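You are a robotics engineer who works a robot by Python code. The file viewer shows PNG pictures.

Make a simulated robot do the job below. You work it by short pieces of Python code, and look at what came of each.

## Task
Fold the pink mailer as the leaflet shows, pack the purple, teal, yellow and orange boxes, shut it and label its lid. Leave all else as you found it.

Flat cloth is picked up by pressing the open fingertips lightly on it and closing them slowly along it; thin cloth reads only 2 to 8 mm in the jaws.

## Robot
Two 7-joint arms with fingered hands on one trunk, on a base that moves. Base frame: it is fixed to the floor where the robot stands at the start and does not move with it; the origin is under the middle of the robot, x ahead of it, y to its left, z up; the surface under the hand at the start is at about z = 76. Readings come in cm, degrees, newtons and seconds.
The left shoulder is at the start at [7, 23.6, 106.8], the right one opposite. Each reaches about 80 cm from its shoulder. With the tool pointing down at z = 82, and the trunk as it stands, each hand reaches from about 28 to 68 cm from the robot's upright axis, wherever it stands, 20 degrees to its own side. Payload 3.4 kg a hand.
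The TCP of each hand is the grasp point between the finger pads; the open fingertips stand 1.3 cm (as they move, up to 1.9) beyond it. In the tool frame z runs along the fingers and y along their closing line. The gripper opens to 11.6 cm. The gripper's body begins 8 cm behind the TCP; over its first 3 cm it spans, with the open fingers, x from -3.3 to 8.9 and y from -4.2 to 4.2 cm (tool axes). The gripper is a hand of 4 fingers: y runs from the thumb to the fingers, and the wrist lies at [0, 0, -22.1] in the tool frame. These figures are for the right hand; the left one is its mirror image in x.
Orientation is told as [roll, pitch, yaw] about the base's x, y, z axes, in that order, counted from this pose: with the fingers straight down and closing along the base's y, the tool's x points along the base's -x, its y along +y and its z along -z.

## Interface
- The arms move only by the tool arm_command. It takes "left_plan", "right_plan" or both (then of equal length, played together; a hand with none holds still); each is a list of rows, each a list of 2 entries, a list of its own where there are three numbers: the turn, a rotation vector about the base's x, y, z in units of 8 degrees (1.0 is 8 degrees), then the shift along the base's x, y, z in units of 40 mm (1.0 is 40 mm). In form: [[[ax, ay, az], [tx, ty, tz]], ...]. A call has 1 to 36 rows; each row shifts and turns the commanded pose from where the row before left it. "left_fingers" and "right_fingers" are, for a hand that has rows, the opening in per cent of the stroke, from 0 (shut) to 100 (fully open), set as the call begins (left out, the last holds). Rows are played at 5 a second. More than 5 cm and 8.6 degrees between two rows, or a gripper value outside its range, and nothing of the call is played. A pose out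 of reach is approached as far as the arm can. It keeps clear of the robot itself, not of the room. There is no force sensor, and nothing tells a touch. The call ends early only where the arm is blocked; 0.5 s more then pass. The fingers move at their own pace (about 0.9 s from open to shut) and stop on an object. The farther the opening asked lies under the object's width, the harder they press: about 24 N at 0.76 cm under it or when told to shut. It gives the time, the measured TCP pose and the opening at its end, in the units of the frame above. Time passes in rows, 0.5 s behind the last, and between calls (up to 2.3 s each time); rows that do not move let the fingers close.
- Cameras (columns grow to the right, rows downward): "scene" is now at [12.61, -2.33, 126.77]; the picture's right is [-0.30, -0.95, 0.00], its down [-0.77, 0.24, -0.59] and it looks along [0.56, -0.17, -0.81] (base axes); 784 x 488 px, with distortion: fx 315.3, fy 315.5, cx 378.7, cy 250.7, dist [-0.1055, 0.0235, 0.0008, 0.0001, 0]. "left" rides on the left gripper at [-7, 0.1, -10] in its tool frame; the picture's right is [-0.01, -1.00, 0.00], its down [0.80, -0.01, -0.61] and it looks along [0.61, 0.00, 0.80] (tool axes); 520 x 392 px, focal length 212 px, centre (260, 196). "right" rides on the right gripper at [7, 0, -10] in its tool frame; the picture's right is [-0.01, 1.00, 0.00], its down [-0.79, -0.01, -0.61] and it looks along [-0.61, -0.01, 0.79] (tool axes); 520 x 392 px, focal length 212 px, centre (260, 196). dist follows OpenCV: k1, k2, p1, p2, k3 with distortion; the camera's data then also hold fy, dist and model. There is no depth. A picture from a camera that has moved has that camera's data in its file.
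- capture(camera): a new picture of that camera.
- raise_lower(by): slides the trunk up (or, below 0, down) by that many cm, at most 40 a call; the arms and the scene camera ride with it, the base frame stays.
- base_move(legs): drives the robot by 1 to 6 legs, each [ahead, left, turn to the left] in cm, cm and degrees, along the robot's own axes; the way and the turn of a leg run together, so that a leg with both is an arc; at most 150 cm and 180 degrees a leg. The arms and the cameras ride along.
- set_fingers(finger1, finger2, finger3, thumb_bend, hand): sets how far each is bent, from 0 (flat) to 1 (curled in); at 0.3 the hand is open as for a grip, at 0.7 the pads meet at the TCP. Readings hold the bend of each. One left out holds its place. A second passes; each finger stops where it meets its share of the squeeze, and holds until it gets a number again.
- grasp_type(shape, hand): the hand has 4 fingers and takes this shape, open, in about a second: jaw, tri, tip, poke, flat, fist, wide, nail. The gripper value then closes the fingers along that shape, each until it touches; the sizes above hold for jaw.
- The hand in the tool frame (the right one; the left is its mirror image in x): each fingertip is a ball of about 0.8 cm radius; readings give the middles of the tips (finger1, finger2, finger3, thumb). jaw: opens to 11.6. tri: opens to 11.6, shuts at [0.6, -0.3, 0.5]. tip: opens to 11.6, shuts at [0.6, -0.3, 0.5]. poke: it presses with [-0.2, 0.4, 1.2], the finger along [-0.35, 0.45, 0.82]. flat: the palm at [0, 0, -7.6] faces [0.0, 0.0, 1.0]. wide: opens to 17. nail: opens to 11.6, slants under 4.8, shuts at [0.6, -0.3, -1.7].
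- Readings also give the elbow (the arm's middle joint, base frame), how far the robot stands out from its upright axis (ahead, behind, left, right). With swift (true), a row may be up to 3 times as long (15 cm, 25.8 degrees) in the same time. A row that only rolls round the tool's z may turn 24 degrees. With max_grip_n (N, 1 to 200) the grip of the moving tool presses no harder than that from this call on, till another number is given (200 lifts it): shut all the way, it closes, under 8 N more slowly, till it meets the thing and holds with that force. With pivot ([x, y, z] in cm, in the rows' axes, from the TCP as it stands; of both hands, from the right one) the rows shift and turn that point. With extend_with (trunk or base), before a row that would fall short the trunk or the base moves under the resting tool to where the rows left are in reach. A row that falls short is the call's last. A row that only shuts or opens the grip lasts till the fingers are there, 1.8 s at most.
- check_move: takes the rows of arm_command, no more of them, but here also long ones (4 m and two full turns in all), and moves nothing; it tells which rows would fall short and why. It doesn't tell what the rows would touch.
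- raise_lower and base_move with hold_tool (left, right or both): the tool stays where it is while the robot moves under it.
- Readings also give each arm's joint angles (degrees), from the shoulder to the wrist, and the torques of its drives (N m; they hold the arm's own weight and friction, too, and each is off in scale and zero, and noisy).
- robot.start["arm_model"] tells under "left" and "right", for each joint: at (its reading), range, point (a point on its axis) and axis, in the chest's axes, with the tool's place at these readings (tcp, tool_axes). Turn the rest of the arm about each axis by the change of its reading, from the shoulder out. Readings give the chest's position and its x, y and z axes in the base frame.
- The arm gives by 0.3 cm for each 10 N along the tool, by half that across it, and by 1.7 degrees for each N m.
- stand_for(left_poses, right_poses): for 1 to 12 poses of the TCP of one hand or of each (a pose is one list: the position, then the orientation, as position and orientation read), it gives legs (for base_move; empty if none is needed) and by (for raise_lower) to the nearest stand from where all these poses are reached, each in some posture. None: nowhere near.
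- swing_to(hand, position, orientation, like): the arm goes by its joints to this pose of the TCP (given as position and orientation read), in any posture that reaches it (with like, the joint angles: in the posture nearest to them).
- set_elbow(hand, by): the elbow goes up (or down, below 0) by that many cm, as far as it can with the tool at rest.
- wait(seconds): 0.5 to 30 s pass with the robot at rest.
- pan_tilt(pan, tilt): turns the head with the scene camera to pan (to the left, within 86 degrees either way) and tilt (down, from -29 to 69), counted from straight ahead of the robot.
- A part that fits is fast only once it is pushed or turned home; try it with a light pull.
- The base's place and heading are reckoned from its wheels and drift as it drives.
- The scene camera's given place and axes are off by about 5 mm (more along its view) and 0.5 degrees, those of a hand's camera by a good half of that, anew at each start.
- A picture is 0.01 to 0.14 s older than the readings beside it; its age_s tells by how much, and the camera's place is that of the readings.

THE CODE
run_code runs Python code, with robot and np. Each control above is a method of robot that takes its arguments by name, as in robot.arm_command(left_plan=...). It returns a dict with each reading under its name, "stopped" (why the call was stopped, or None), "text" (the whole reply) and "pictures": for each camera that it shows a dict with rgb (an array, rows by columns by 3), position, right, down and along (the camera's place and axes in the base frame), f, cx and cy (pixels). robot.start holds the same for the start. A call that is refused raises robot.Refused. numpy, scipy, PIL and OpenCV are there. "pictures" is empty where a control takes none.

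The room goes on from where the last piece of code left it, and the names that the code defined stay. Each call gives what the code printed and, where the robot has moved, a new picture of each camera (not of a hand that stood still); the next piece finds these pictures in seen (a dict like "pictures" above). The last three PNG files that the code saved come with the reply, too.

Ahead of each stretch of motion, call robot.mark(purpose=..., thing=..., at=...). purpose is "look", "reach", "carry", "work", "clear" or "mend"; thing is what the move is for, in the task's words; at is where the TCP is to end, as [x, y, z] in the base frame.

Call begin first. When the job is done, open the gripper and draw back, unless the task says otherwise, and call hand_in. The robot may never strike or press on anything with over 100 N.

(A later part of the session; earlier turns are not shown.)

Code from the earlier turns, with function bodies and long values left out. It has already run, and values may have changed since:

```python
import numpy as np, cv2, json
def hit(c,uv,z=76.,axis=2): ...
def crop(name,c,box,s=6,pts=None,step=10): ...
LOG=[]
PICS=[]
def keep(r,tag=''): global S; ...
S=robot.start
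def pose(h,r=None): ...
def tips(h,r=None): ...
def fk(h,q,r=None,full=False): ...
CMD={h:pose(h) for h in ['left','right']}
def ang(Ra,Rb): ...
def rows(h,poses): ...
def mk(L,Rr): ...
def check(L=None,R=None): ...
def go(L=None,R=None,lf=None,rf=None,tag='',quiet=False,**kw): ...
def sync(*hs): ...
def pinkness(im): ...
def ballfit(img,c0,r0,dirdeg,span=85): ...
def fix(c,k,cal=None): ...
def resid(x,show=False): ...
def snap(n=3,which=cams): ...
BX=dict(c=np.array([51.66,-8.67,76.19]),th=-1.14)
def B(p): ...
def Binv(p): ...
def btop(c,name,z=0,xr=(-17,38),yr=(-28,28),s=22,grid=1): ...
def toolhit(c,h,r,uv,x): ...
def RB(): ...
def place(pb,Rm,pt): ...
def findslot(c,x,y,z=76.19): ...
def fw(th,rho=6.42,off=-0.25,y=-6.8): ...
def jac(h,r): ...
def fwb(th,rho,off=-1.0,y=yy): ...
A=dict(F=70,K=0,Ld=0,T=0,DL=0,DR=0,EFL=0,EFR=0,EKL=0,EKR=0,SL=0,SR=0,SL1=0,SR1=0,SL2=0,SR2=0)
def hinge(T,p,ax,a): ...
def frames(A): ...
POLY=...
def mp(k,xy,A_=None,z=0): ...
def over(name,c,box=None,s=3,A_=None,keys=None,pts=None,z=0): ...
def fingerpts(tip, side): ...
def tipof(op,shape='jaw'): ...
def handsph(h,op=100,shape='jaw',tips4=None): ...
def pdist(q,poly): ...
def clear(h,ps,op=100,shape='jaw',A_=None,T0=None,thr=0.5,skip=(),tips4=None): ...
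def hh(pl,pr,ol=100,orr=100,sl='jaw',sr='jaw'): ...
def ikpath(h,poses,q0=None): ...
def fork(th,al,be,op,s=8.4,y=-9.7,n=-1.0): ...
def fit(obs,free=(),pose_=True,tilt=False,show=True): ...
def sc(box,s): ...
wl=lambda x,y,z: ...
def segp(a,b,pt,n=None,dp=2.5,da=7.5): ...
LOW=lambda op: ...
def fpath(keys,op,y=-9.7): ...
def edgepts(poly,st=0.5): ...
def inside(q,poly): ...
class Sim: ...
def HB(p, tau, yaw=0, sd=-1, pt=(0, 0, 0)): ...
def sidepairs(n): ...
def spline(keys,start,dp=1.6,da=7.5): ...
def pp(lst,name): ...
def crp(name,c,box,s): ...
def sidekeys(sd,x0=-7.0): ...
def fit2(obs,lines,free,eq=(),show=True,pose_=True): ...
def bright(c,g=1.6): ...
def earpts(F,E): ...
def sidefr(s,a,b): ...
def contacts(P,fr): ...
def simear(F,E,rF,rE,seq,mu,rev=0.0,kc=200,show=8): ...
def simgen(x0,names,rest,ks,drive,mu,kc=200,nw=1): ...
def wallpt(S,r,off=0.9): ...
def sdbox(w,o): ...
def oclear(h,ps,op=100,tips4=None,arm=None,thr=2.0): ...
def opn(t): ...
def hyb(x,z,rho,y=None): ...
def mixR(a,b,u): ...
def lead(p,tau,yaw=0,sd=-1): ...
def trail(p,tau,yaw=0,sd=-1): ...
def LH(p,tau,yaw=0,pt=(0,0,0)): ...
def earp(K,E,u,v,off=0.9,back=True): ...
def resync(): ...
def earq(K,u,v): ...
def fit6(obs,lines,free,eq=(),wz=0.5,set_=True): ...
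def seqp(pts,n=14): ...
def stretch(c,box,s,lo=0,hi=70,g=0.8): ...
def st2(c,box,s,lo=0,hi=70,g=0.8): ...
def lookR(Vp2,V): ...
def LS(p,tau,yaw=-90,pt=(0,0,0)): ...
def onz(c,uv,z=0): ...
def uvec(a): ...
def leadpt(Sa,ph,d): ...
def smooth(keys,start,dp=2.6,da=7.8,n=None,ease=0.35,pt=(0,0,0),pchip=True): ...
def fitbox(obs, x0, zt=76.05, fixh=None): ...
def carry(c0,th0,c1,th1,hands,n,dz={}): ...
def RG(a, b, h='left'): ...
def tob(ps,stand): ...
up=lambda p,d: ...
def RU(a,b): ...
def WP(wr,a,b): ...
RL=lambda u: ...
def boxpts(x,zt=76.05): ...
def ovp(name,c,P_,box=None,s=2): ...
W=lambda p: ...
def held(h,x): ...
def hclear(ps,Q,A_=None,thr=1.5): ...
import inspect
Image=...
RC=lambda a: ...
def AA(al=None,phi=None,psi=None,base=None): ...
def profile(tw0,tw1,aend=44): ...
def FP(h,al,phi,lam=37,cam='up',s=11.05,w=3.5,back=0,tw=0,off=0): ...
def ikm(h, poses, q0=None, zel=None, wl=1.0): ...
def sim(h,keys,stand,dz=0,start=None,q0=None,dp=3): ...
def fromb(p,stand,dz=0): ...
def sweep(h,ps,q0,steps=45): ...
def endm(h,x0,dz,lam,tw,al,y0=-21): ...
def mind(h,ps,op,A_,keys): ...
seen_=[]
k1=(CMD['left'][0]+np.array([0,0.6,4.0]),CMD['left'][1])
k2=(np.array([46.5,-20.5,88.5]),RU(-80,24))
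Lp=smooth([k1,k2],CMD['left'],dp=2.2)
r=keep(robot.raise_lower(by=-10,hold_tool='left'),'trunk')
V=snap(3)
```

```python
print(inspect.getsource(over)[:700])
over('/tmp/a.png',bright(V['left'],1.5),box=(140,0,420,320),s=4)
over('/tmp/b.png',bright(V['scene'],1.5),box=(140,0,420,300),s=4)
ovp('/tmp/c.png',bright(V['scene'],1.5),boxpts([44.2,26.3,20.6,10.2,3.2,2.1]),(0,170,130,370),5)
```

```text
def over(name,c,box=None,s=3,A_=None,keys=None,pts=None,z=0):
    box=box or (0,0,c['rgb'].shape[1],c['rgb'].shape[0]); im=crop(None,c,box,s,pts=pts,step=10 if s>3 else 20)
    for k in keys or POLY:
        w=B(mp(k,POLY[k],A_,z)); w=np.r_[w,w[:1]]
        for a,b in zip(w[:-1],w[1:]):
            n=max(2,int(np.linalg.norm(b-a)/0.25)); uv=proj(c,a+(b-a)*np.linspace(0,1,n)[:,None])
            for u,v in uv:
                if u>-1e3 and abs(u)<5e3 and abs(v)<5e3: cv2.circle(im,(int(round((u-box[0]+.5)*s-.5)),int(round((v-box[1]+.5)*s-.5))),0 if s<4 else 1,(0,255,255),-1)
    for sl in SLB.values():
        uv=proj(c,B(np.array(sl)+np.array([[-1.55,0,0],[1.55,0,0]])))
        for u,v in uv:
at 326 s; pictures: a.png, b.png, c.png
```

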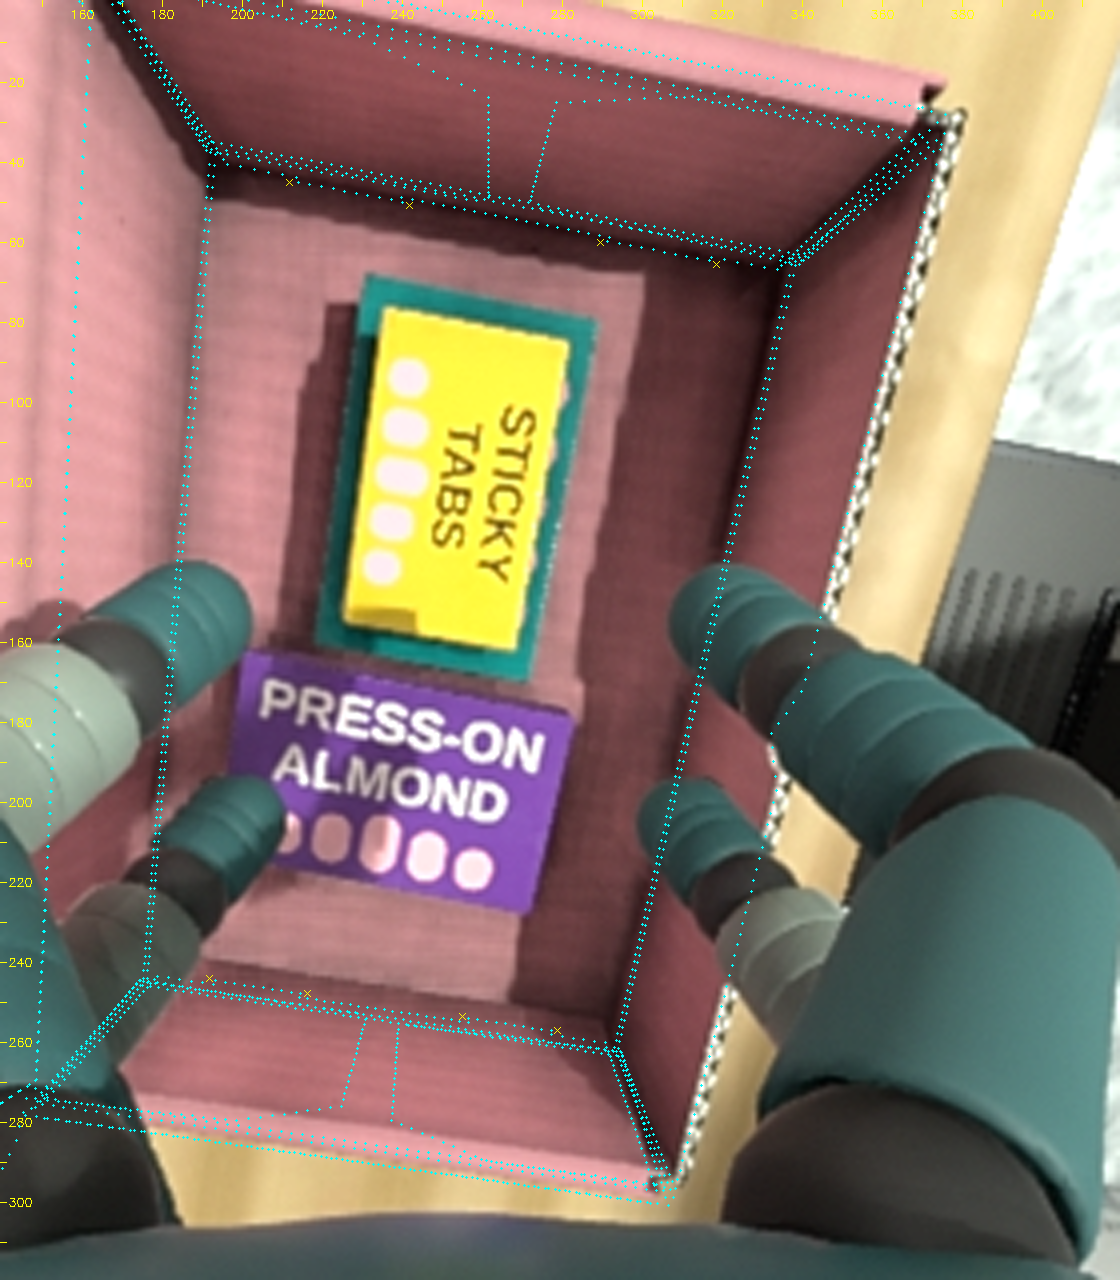

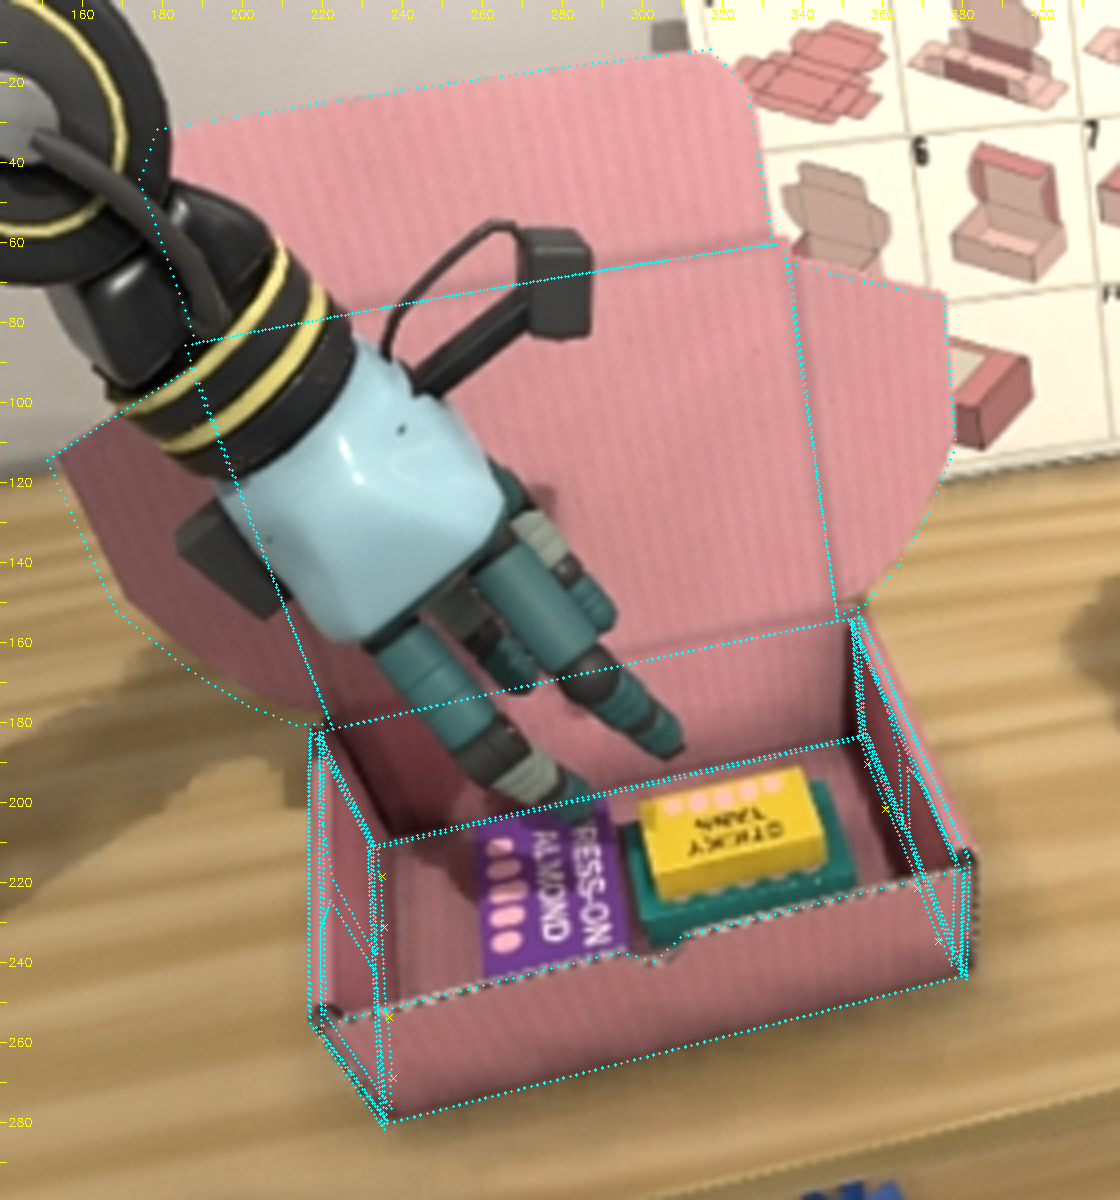

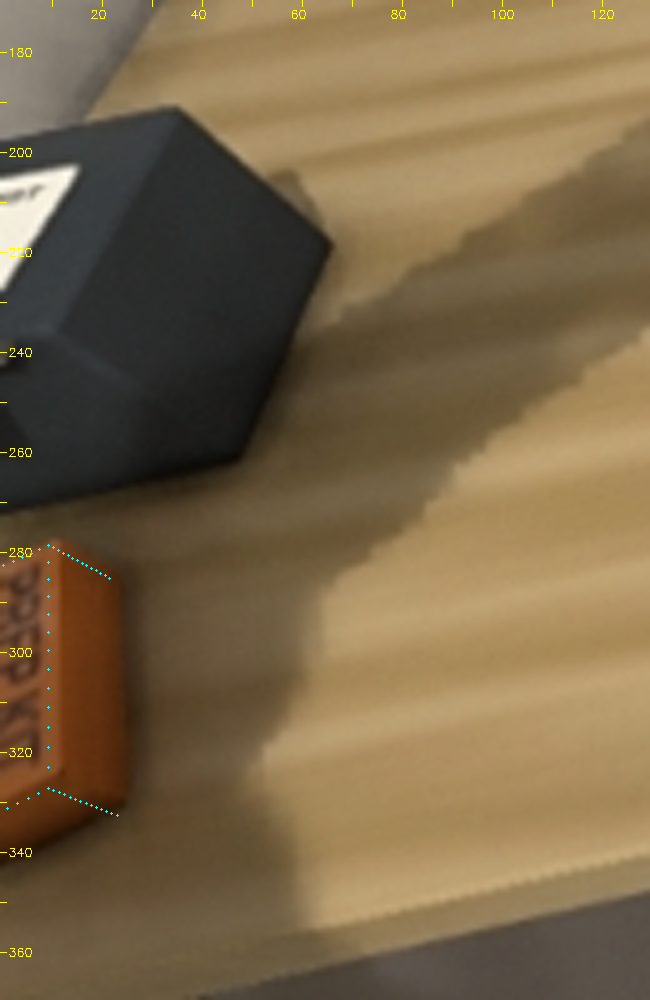

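```python
BX['c'][1]-=0.33
OR=np.array([44.4,25.9,20.6,10.2,3.2,2.1])
RO=RU(OR[2],8)
gO=(np.array([OR[0],OR[1],77.25])-RO@np.array([0,0,0.5]),RO)
aO=(gO[0]+np.array([-0.5,-0.5,5.0]),RO)
keys=[(np.array([45,-8,89]),RU(-55,20)),(np.array([43.5,8,88]),RU(-18,14)),(np.array([43.5,21,85.5]),RU(13,9)),aO]
Lp=smooth(keys,CMD['left'],dp=3.2)
shl=fk('left',S['left_joint angles'],None,True)[2][1]; shr=fk('right',S['right_joint angles'],None,True)[2][1]
ik=ikpath('left',Lp+[gO])
for i,(p,k) in enumerate(zip(Lp+[gO],ik)):
    print(i,p[0].round(1),k[0].round(0),'w-sh %.1f'%np.linalg.norm(k[2]-shl),clear('left',p,50,thr=1.5),'|',oclear('left',p,50,arm=(k[1],k[2])))
check(L=Lp+[gO])
```

```text
0 [ 46.4 -19.2  88.7] [ 104.   31.  -87.   92.  -71.   77. -105.] w-sh 44.3  | 
1 [ 46.1 -16.8  88.8] [ 105.   35.  -87.   96.  -72.   78. -101.] w-sh 43.0  | 
2 [ 45.7 -13.8  88.9] [106.  40. -88. 100. -73.  78. -96.] w-sh 41.5  | 
3 [ 45.3 -10.8  89. ] [108.  45. -89. 104. -74.  79. -91.] w-sh 40.2  | 
4 [45.  -7.8 89. ] [109.  50. -89. 107. -75.  81. -87.] w-sh 39.2  | 
5 [44.6 -4.7 88.9] [110.  55. -90. 109. -76.  83. -83.] w-sh 38.3  | 
6 [44.2 -1.7 88.8] [111.  59. -91. 111. -77.  84. -79.] w-sh 37.6  | 
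7 [43.9  1.3 88.6] [112.  63. -92. 112. -78.  86. -75.] w-sh 37.1  | 
8 [43.6  4.4 88.3] [113.  66. -93. 112. -80.  89. -71.] w-sh 37.0  | 
9 [43.5  7.4 88.1] [113.  69. -94. 111. -81.  91. -67.] w-sh 37.3  | 
10 [43.5 10.5 87.7] [113.  72. -94. 110. -83.  93. -63.] w-sh 37.9  | 
11 [43.5 13.5 87.3] [113.  74. -95. 107. -84.  94. -60.] w-sh 38.8  | 
12 [43.5 16.6 86.7] [113.  75. -96. 105. -86.  96. -58.] w-sh 39.9  | 
13 [43.5 19.5 86. ] [113.  77. -97. 102. -87.  96. -56.] w-sh 41.0  | 
14 [43.5 22.2 85. ] [112.  78. -98.  98. -88.  96. -55.] w-sh 42.1  | 
15 [43.7 24.2 83.7] [111.  79. -99.  96. -90.  94. -55.] w-sh 43.0  | 
16 [43.8 25.4 82.7] [ 110.   79. -100.   94.  -90.   93.  -55.] w-sh 43.6  | 
17 [44.3 25.9 77.7] [ 105.   80. -103.   94.  -92.   86.  -56.] w-sh 43.7 table/f2tip 0.1 | orange/f1tip 0.8
every row is in reach
left fingertips at the last pose, as now bent (base frame): [[44.9, 30.0, 77.5], [41.4, 28.7, 76.9], [44.0, 21.8, 76.9], [47.4, 23.1, 77.4]]
at 326 s; pictures: scene
```

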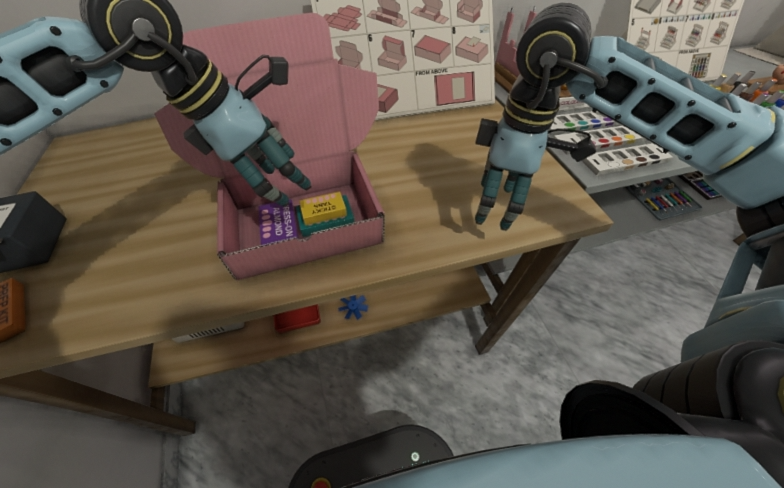

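```python
robot.mark(purpose='reach',thing='orange box',at=[float(v) for v in gO[0]])
go(L=Lp,tag='to orange')
V=snap(3); VO=V
ovp('/tmp/a.png',bright(V['left']),boxpts(OR),(120,0,400,310),4)
```

```text
left p [43.82 25.45 82.8 ] ori [-0.1, -8.1, 20.6] err [-0.01  0.07  0.05] [-0.1 -0.1 -0. ] open 5.79 elb [11.07, 29.1, 98.94] q [107.3, 79.6, -95.6, 94.6, -90.6, 94.2, -55.3]
right p [ 38.03 -50.61  83.13] ori [0.1, 0.0, 55.3] err [-0.06 -0.04  0.23] [0. 0. 0.] open 6.63 elb [15.27, -69.69, 97.76] q [91.6, 72.6, -76.0, 116.9, -82.4, 103.5, 80.3]
at 331 s; pictures: scene, left, a.png
```

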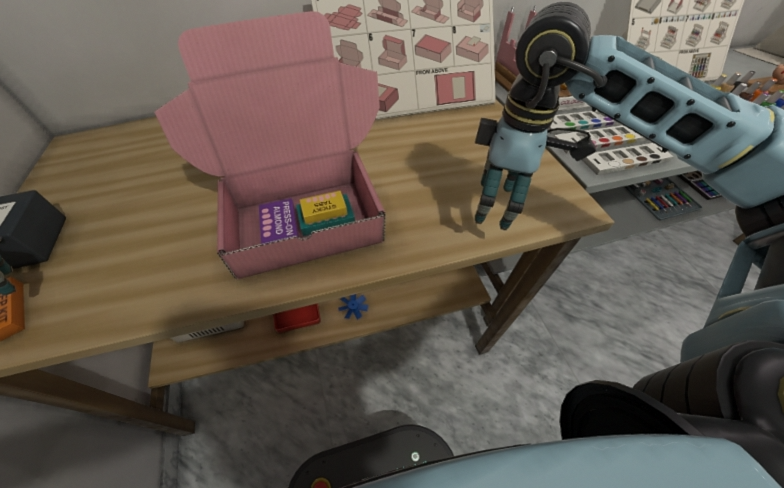

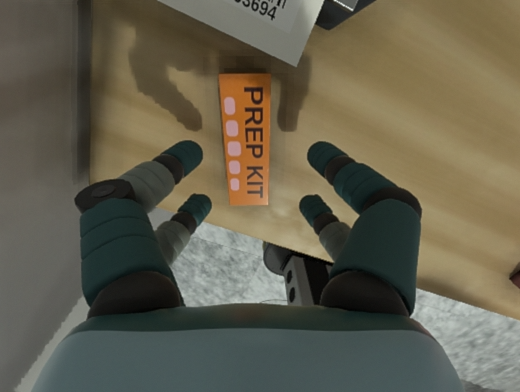

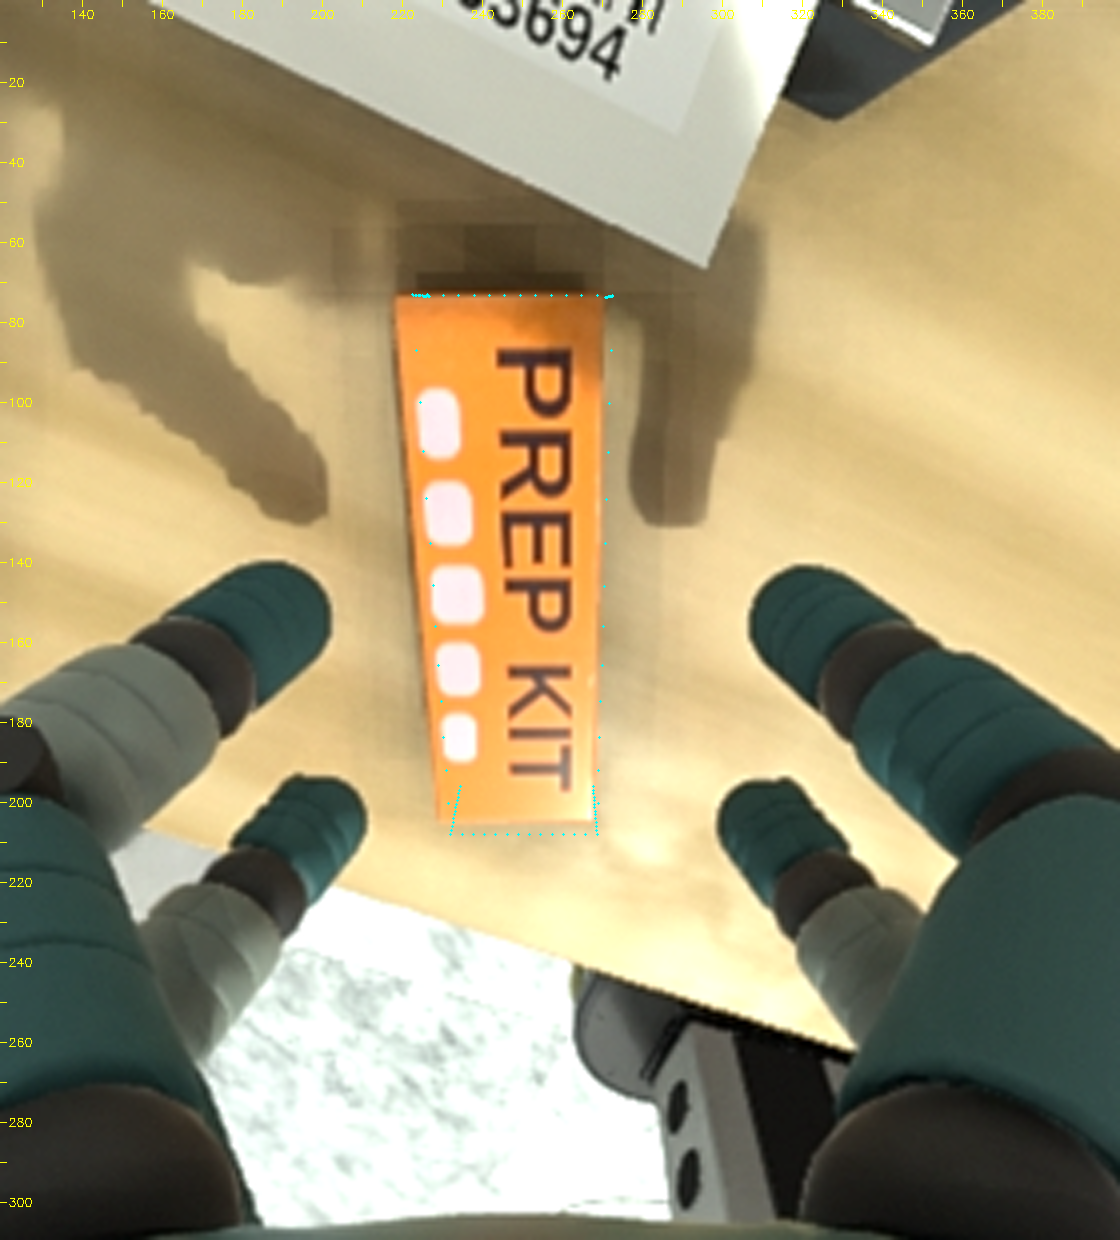

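```python
c=V['left']
OR=fitbox([(c,(218.3,73.3),(1,1,1)),(c,(270.3,73.5),(1,-1,1)),(c,(228.8,204.6),(-1,1,1)),(c,(267.7,204.6),(-1,-1,1))],OR,fixh=2.1)
print(hit(c,(296,66.5),83.5))
RO=RU(OR[2],8)
gO=(np.array([OR[0],OR[1],77.3])-RO@np.array([0,0,0.5]),RO)
print(oclear('left',gO,45,thr=3))
robot.mark(purpose='reach',thing='orange box',at=[float(v) for v in gO[0]])
go(L=smooth([gO],CMD['left'],dp=1.5),lf=45,tag='down orange')
go(L=[gO]*2,lf=0,max_grip_n=20,tag='grip orange')
print(tips('left'))
V=snap(3); VO2=V
QO=held('left',OR)
pO=place((0.3,3.9,1.9+1.3),RU(BX['th'],8),(0,0,0.5))
print(clear('left',pO,40,thr=1.5),hclear(pO,QO))
keys=[(gO[0]+np.array([-0.4,-0.4,3.5]),RO),(np.array([43.6,19,85.5]),RU(17,9)),(np.array([44.5,4,88]),RU(9,10)),(np.array([46.5,-11,88]),RU(3,9)),(pO[0]+np.array([-0.2,0.3,5]),pO[1])]
Lp=smooth(keys,CMD['left'],dp=3.0)
ik=ikpath('left',Lp+[pO])
for i,(p,k) in enumerate(zip(Lp+[pO],ik)):
    print(i,p[0].round(1),k[0].round(0),clear('left',p,30,thr=1.5),'|',hclear(p,QO),'|',oclear('left',p,30,arm=(k[1],k[2])))
check(L=Lp+[pO])
```

```text
[44.49 26.15 20.74  9.84  3.34  2.1 ] [0.1 0.1 0.2 0.2]
[[50.1402687  25.65856652 83.5       ]]
orange/f2tip 0.7
left p [44.46 26.14 77.71] ori [0.0, -7.9, 21.0] err [ 0.03  0.02 -0.09] [-0.   0.1  0.3] open 5.18 elb [11.57, 29.09, 97.94] q [101.6, 79.9, -97.9, 93.8, -92.2, 86.7, -55.6]
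right p [ 38.04 -50.61  83.13] ori [0.1, 0.0, 55.3] err [-0.05 -0.04  0.23] [0. 0. 0.] open 6.63 elb [15.27, -69.69, 97.76] q [91.6, 72.6, -76.0, 116.9, -82.4, 103.5, 80.3]
left p [44.46 26.14 77.69] ori [0.0, -8.0, 20.9] err [ 0.03  0.02 -0.11] [0.  0.  0.2] open 3.04 elb [11.08, 29.38, 97.85] q [101.6, 79.9, -97.9, 93.9, -92.3, 86.7, -55.6]
right p [ 38.04 -50.61  83.13] ori [0.1, 0.1, 55.3] err [-0.05 -0.04  0.23] [-0.1  0.1  0. ] open 6.63 elb [15.27, -69.69, 97.76] q [91.6, 72.6, -76.0, 116.9, -82.4, 103.5, 80.3]
[[45.49315081 28.79312811 77.52443843]
 [41.89446008 27.48314752 77.10745416]
 [43.51529327 23.53134969 77.01105025]
 [46.96823146 24.83919428 77.5400686 ]]
SL1/f2prox_1.5 SL2/f2prox_1.4 
0 [44.2 26.  79.6] [103.  79. -97.  93. -92.  89. -56.]  |  | orange/f2tip 0.1
1 [44.  25.6 81.6] [105.  79. -95.  94. -91.  93. -55.]  |  | orange/f2tip 1.9
2 [43.8 23.4 83.6] [107.  78. -94.  97. -90.  95. -53.]  |  | 
3 [43.6 20.2 85.1] [108.  76. -93. 101. -89.  97. -49.]  |  | 
4 [43.6 17.2 86. ] [109.  74. -92. 103. -88.  98. -46.]  |  | 
5 [43.7 14.1 86.8] [109.  71. -92. 105. -87.  98. -42.]  |  | 
6 [43.9 11.  87.4] [110.  67. -91. 106. -85.  98. -39.]  |  | 
7 [44.2  7.8 87.8] [110.  63. -91. 107. -84.  98. -36.]  |  | 
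8 [44.4  4.6 88. ] [110.  58. -90. 107. -84.  97. -33.]  |  | 
9 [44.7  1.5 88. ] [110.  53. -90. 106. -83.  97. -30.]  |  | 
10 [45.1 -1.7 88. ] [109.  48. -90. 104. -83.  96. -28.]  |  | 
11 [45.6 -4.9 88. ] [109.  42. -90. 101. -82.  95. -26.]  |  | 
12 [46. -8. 88.] [109.  36. -90.  98. -82.  95. -25.]  |  | 
13 [ 46.5 -11.   88. ] [109.  31. -90.  94. -82.  95. -24.]  |  | 
14 [ 46.9 -13.8  87.2] [108.  25. -90.  90. -82.  94. -24.]  |  | 
15 [ 47.3 -15.9  85.8] [106.  22. -91.  87. -83.  92. -23.]  |  | 
16 [ 47.5 -17.2  84.9] [105.  19. -92.  85. -83.  91. -23.]  |  | 
17 [ 47.7 -17.5  79.9] [101.  19. -95.  87. -87.  86. -22.]  |  | 
every row is in reach
left fingertips at the last pose, as now bent (base frame): [[49.7, -15.3, 79.7], [45.9, -15.4, 79.2], [46.0, -19.7, 79.2], [49.6, -19.6, 79.7]]
at 333 s; pictures: scene, left
```

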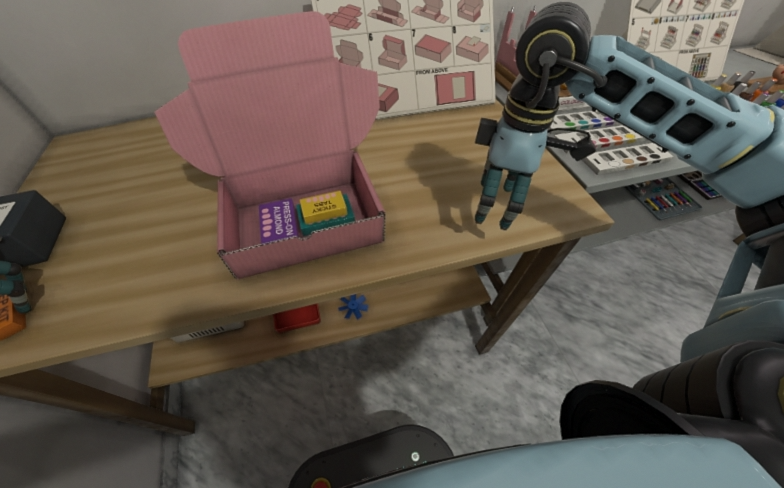

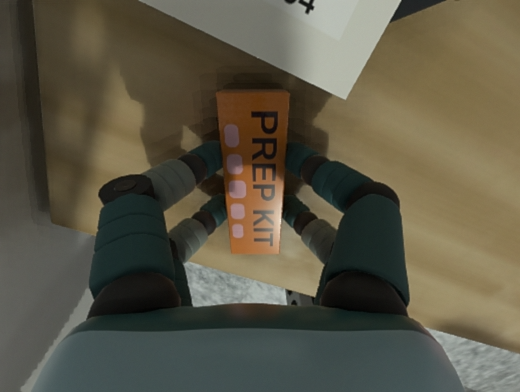

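```python
robot.mark(purpose='carry',thing='orange box',at=[float(v) for v in pO[0]])
go(L=Lp,tag='carry orange')
V=snap(2)
p,R_=pose('left'); w=p+QO@R_.T
over('/tmp/a.png',bright(V['left'],1.8),box=(60,0,460,320),s=3,keys=['base','K','SL1','SR1','F'])
print(Binv(pO[0]+QO@pO[1].T).round(2)[[0,1,-2,-1]])
```

```text
left p [ 47.58 -17.12  84.95] ori [-0.2, -8.1, 0.9] err [0.06 0.08 0.01] [-0.2 -0.1  0. ] open 3.04 elb [29.63, 9.64, 104.75] q [107.8, 19.9, -94.5, 86.5, -80.8, 89.3, -23.3]
right p [ 38.09 -50.7   82.81] ori [0.2, 0.0, 55.3] err [ 0.   -0.13 -0.09] [0.1 0.1 0. ] open 6.63 elb [15.37, -69.65, 97.67] q [91.6, 72.7, -76.0, 117.0, -82.4, 103.5, 80.4]
[[-4.66  2.24  2.06]
 [-4.66  2.24  4.16]
 [ 5.19  5.55  2.06]
 [ 5.19  5.55  4.16]]
at 338 s; pictures: scene, left, a.png
```

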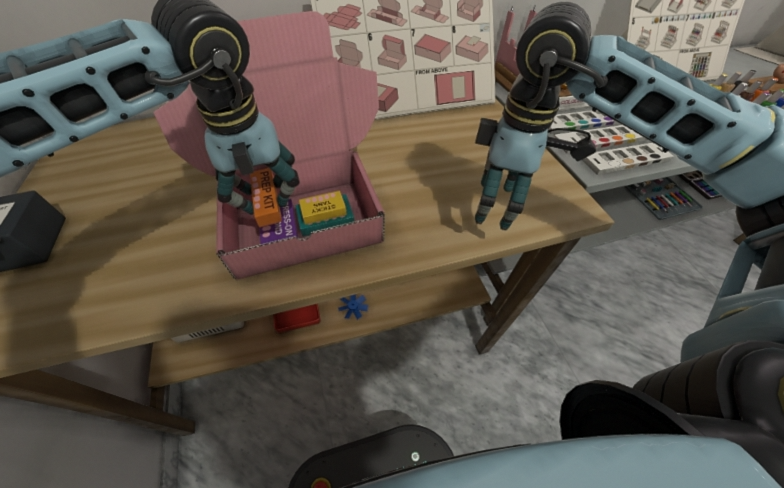

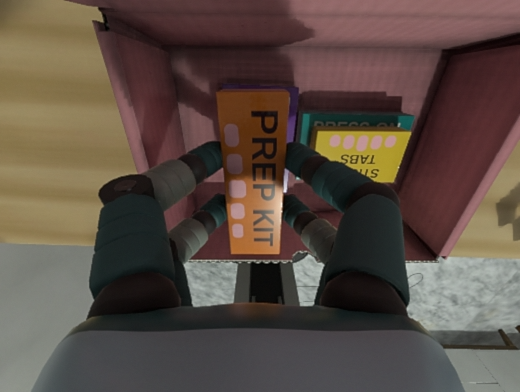

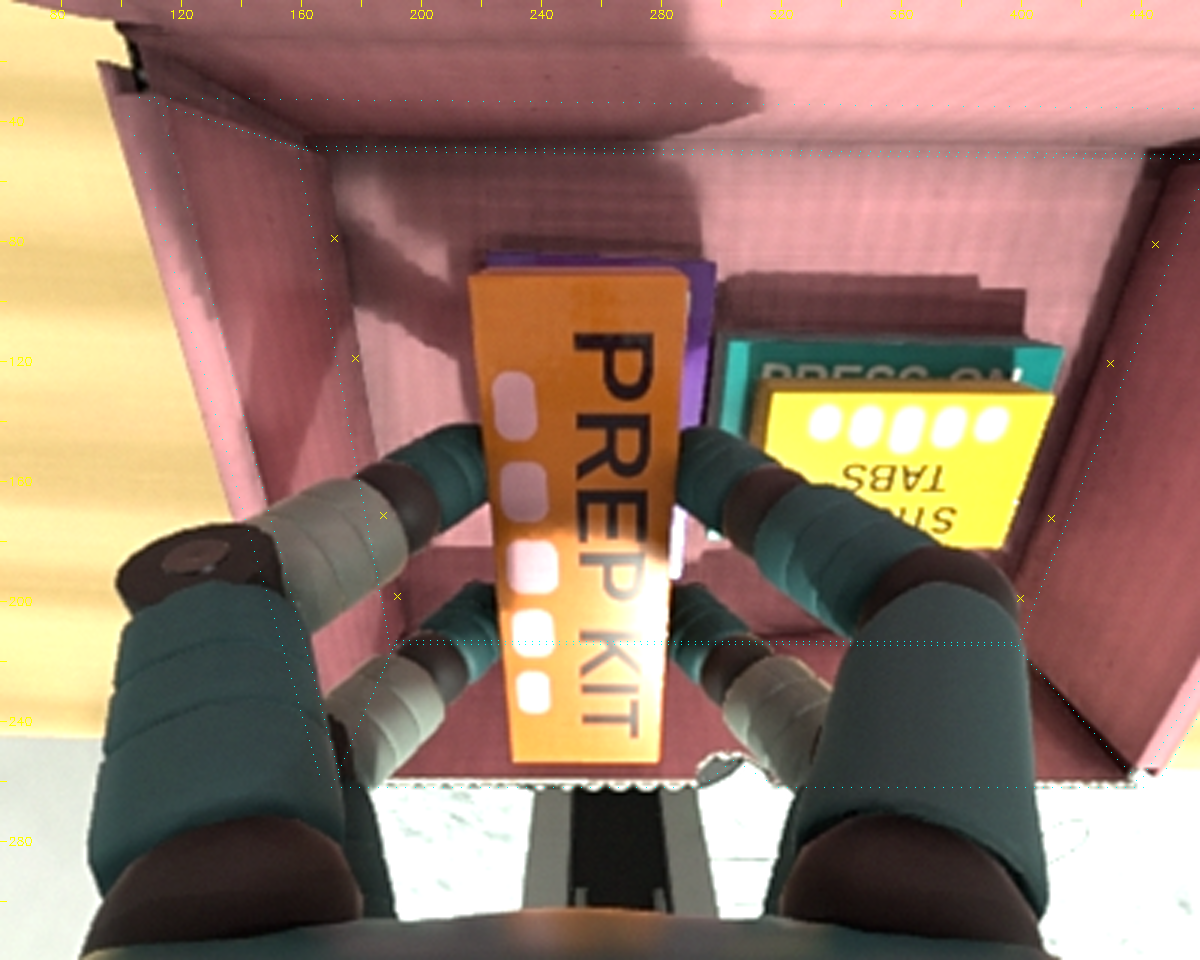

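```python
VB1=V
pO=place((0.5,4.1,1.9+1.2),RU(BX['th'],8),(0,0,0.5))
robot.mark(purpose='carry',thing='orange box',at=[float(v) for v in pO[0]])
go(L=smooth([pO],CMD['left'],dp=1.4),tag='set orange')
robot.mark(purpose='clear',thing='orange box',at=[float(v) for v in pO[0]])
go(L=[pO]*2,lf=39,max_grip_n=200,tag='release orange')
V=snap(3); VB2=V
over('/tmp/a.png',bright(V['left'],1.8),box=(0,0,520,320),s=3,keys=['base','K','SL1','SR1','F'])
```

```text
left p [ 47.9  -17.34  79.94] ori [-0.1, -8.1, 0.8] err [-0.01 -0.04  0.1 ] [-0.1 -0.1 -0. ] open 3.0 elb [30.13, 9.51, 102.51] q [103.4, 19.8, -97.4, 87.9, -84.8, 84.5, -22.1]
right p [ 38.07 -50.7   82.82] ori [0.1, 0.0, 55.3] err [-0.02 -0.13 -0.08] [0. 0. 0.] open 6.63 elb [15.37, -69.65, 97.67] q [91.6, 72.7, -76.0, 117.0, -82.4, 103.5, 80.4]
left p [ 47.94 -17.3   79.77] ori [-0.1, -8.1, 0.9] err [ 0.03 -0.   -0.07] [-0.1 -0.1  0.1] open 4.52 elb [29.8, 9.46, 102.3] q [103.2, 19.9, -97.4, 87.9, -84.9, 84.4, -22.1]
right p [ 38.1  -50.73  82.83] ori [0.1, 0.0, 55.3] err [ 0.01 -0.16 -0.07] [0. 0. 0.] open 6.63 elb [15.37, -69.65, 97.67] q [91.6, 72.7, -76.0, 117.0, -82.4, 103.5, 80.3]
at 341 s; pictures: scene, left, a.png
```

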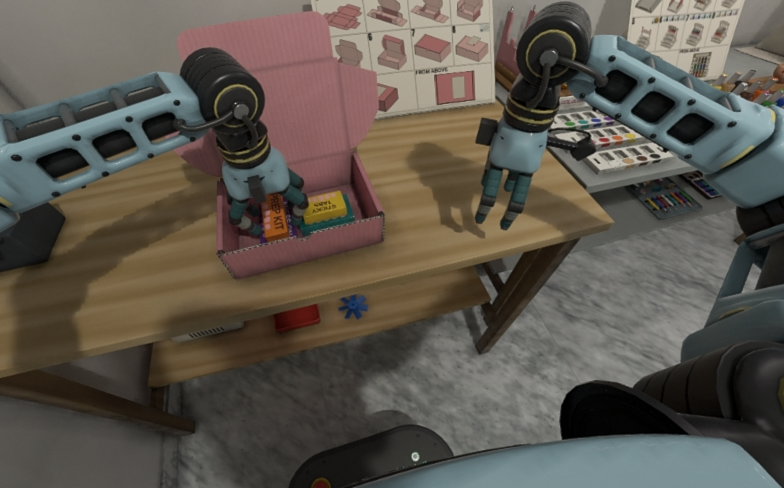

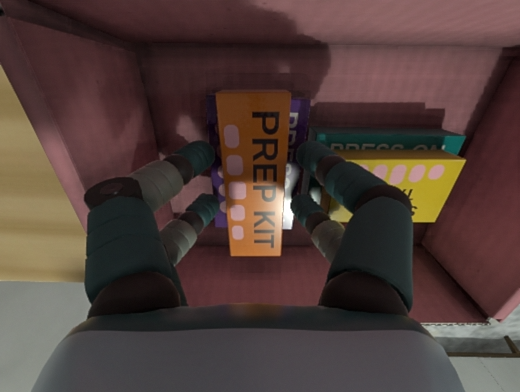

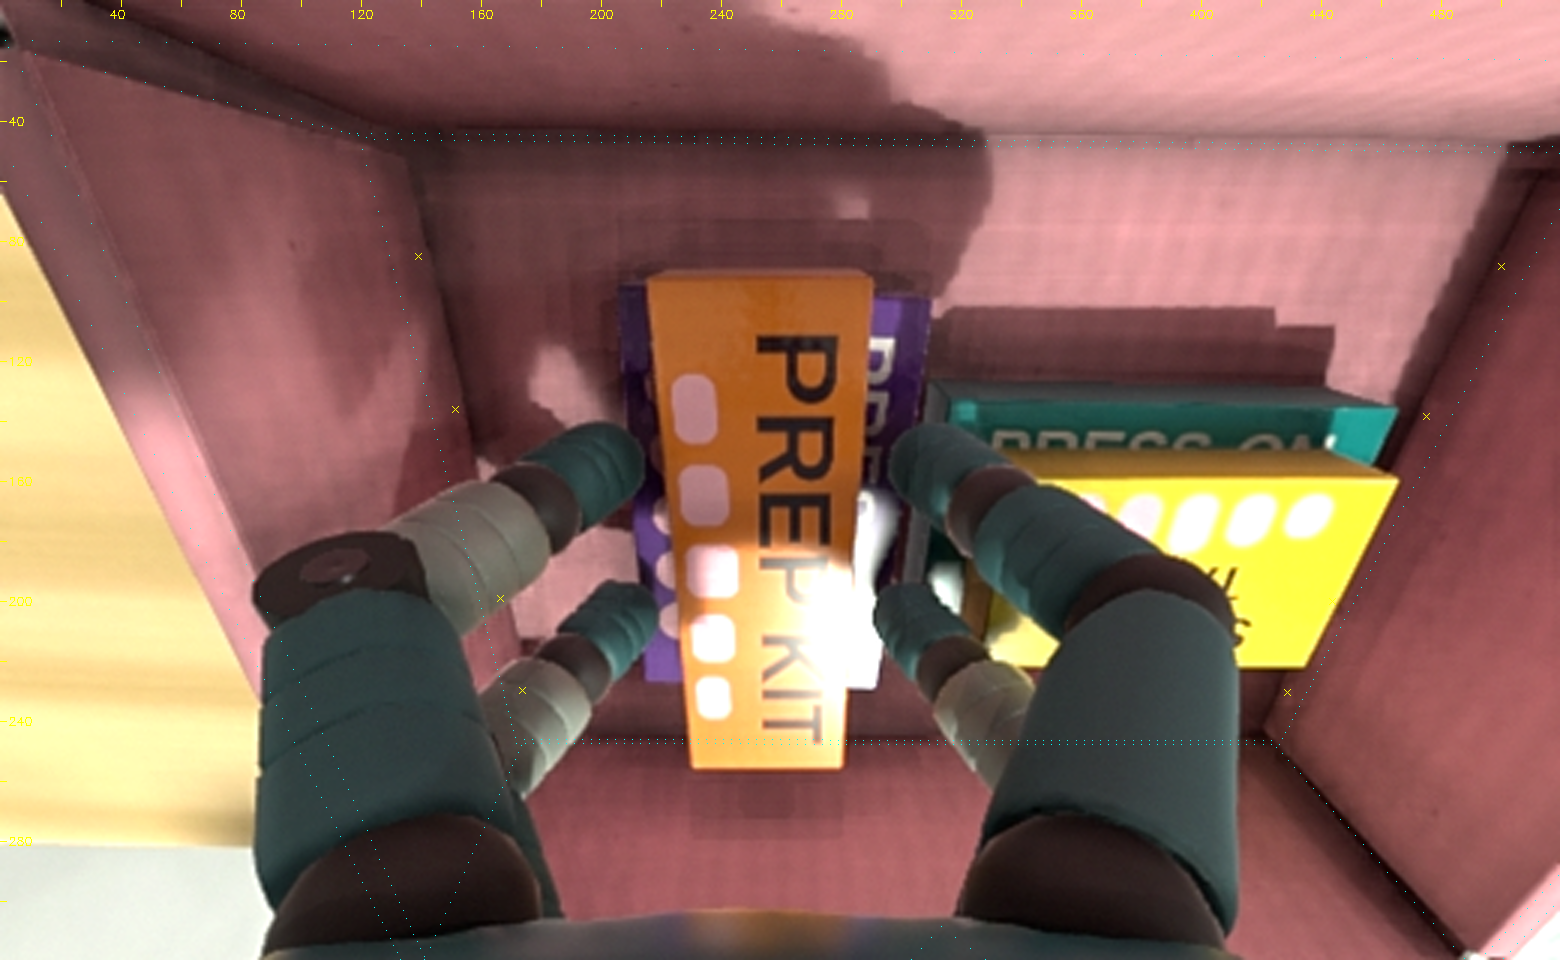

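```python
cs=VO['scene']
Image.fromarray(crop(None,bright(cs,1.6),(145,0,405,290),5,step=10)).save('/tmp/a.png')
Image.fromarray(crop(None,bright(VB1['left'],2.4),(70,0,200,80),8,step=10)).save('/tmp/b.png')
Image.fromarray(crop(None,bright(VB1['left'],2.2),(360,0,520,280),5,step=10)).save('/tmp/c.png')
```

```text
at 341 s; pictures: a.png, b.png, c.png
```

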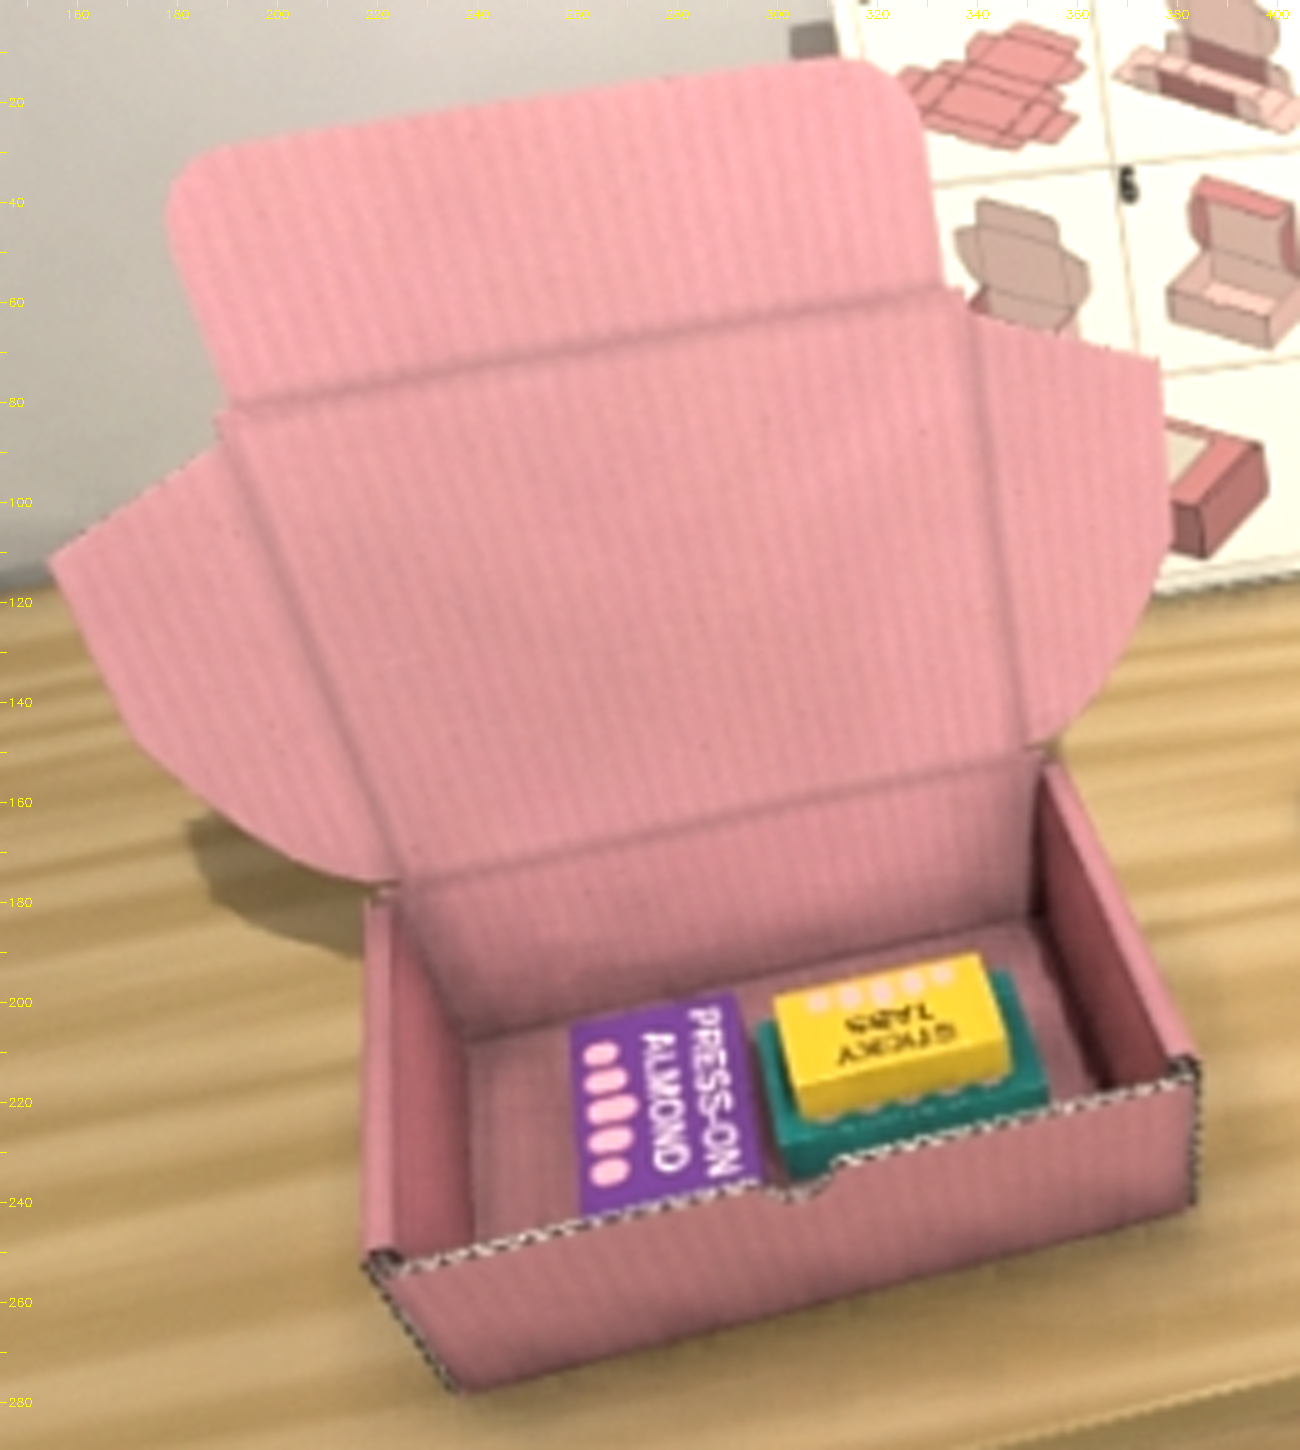

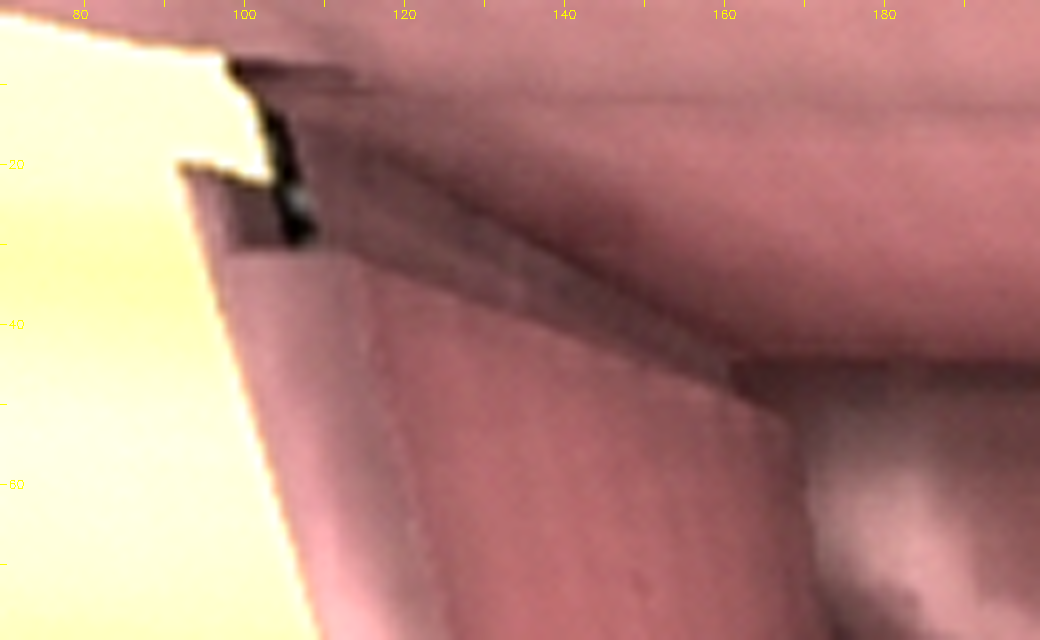

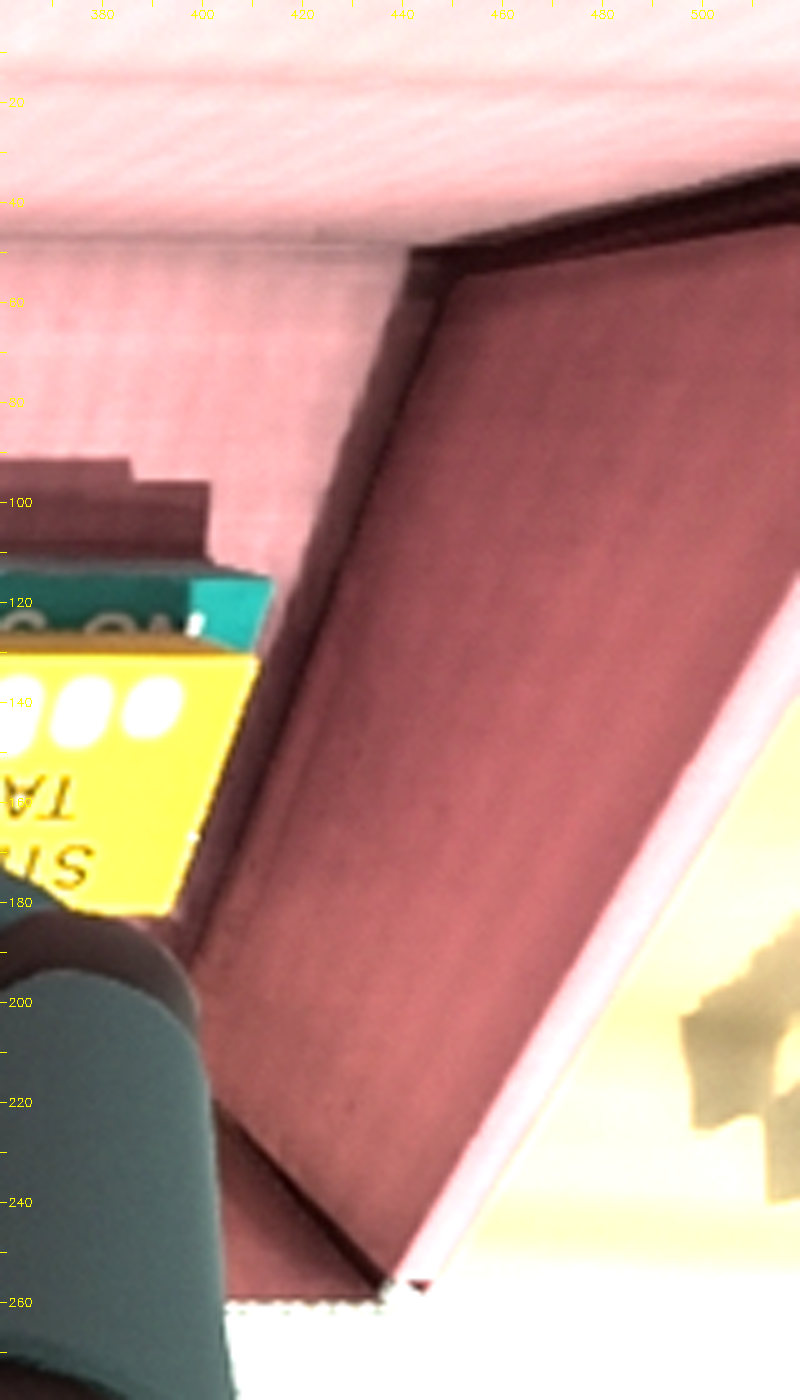

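```python
cl=VB1['left']; c2=VB2['left']
obs=[(cs,(153.7,112),'DL',(26.7,16.8)),(cs,(376,71),'DR',(26.7,-16.8)),(cs,(189.5,82.5),'Ld',(29.45,10.8)),(cs,(336.5,57.5),'Ld',(29.45,-10.8)),
(cs,(224.5,177),'Ld',(14.5,10.8)),(cs,(349.5,150.5),'Ld',(14.5,-10.8)),(cs,(219,255),'F',(-14.5,11.55)),(cs,(383,215),'F',(-14.5,-11.55)),
(cl,(114,31),'SL1',(7.4,19.35,-0.19)),(cl,(92,20),'SL',(7.8,18.75,-0.19)),(cl,(438,255),'SR1',(-7.4,-19.35,-0.19))]
lines=[(cs,(200,27.7),'T',(35.9,9),(35.9,-9)),(cs,(300,11.5),'T',(35.9,9),(35.9,-9)),
(cl,(140,11.3),'K',(14.5,9),(14.5,-9)),(cl,(380,15),'K',(14.5,9),(14.5,-9)),(cl,(500,17),'K',(14.5,9),(14.5,-9)),
(cl,(180,44.5),'base',(7.56,9),(7.56,-9)),(cl,(400,48),'base',(7.56,9),(7.56,-9)),(cl,(420,260.5),'F',(-14.5,9,-0.09),(-14.5,-9,-0.09)),
(cl,(125,78),'SL1',(7.4,19.35,-0.19),(-7.4,19.35,-0.19)),(cl,(519,114),'SR1',(7.4,-19.35,-0.19),(-7.4,-19.35,-0.19)),
(c2,(200,42),'base',(7.56,9),(7.56,-9)),(c2,(440,45),'base',(7.56,9),(7.56,-9)),(c2,(380,244),'base',(-7.56,9),(-7.56,-9)),(c2,(210,244.5),'base',(-7.56,9),(-7.56,-9))]
print(A)
fit2(obs,lines,['K','Ld','F','T','DL','DR'])
over('/tmp/a.png',bright(cs,1.6),box=(145,0,405,290),s=5,keys=['base','K','SL1','SR1','F','Ld','T','DL','DR'])
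over('/tmp/b.png',bright(cl,2),box=(60,0,520,280),s=4,keys=['base','K','SL1','SR1','F','SL2','SR2','DL'])
```

```text
{'F': np.float64(86.98667637354902), 'K': np.float64(89.25493815064475), 'Ld': np.float64(-15.499230149573176), 'T': 0, 'DL': 0, 'DR': 0, 'EFL': 90, 'EFR': 90, 'EKL': 90, 'EKR': 90, 'SL': np.float64(89.94323296787718), 'SR': np.float64(89.3268593646284), 'SL1': 83, 'SR1': 85, 'SL2': 97, 'SR2': 95}
pose [ 47.78 -21.31   0.66] {'K': 84.8, 'Ld': -12.2, 'F': 85.7, 'T': -10.1, 'DL': 22.2, 'DR': 0.4} res [0.1 0.1 1.1 0.5 0.4 0.8 1.6 0.3 6.3 0.6 5.4] [ 0.7 -0.7 -0.   0.   0.1 -0.6 -0.3 -1.2 -2.8  3.5  0.6  0.1 -1.  -0. ]
at 341 s; pictures: a.png, b.png
```

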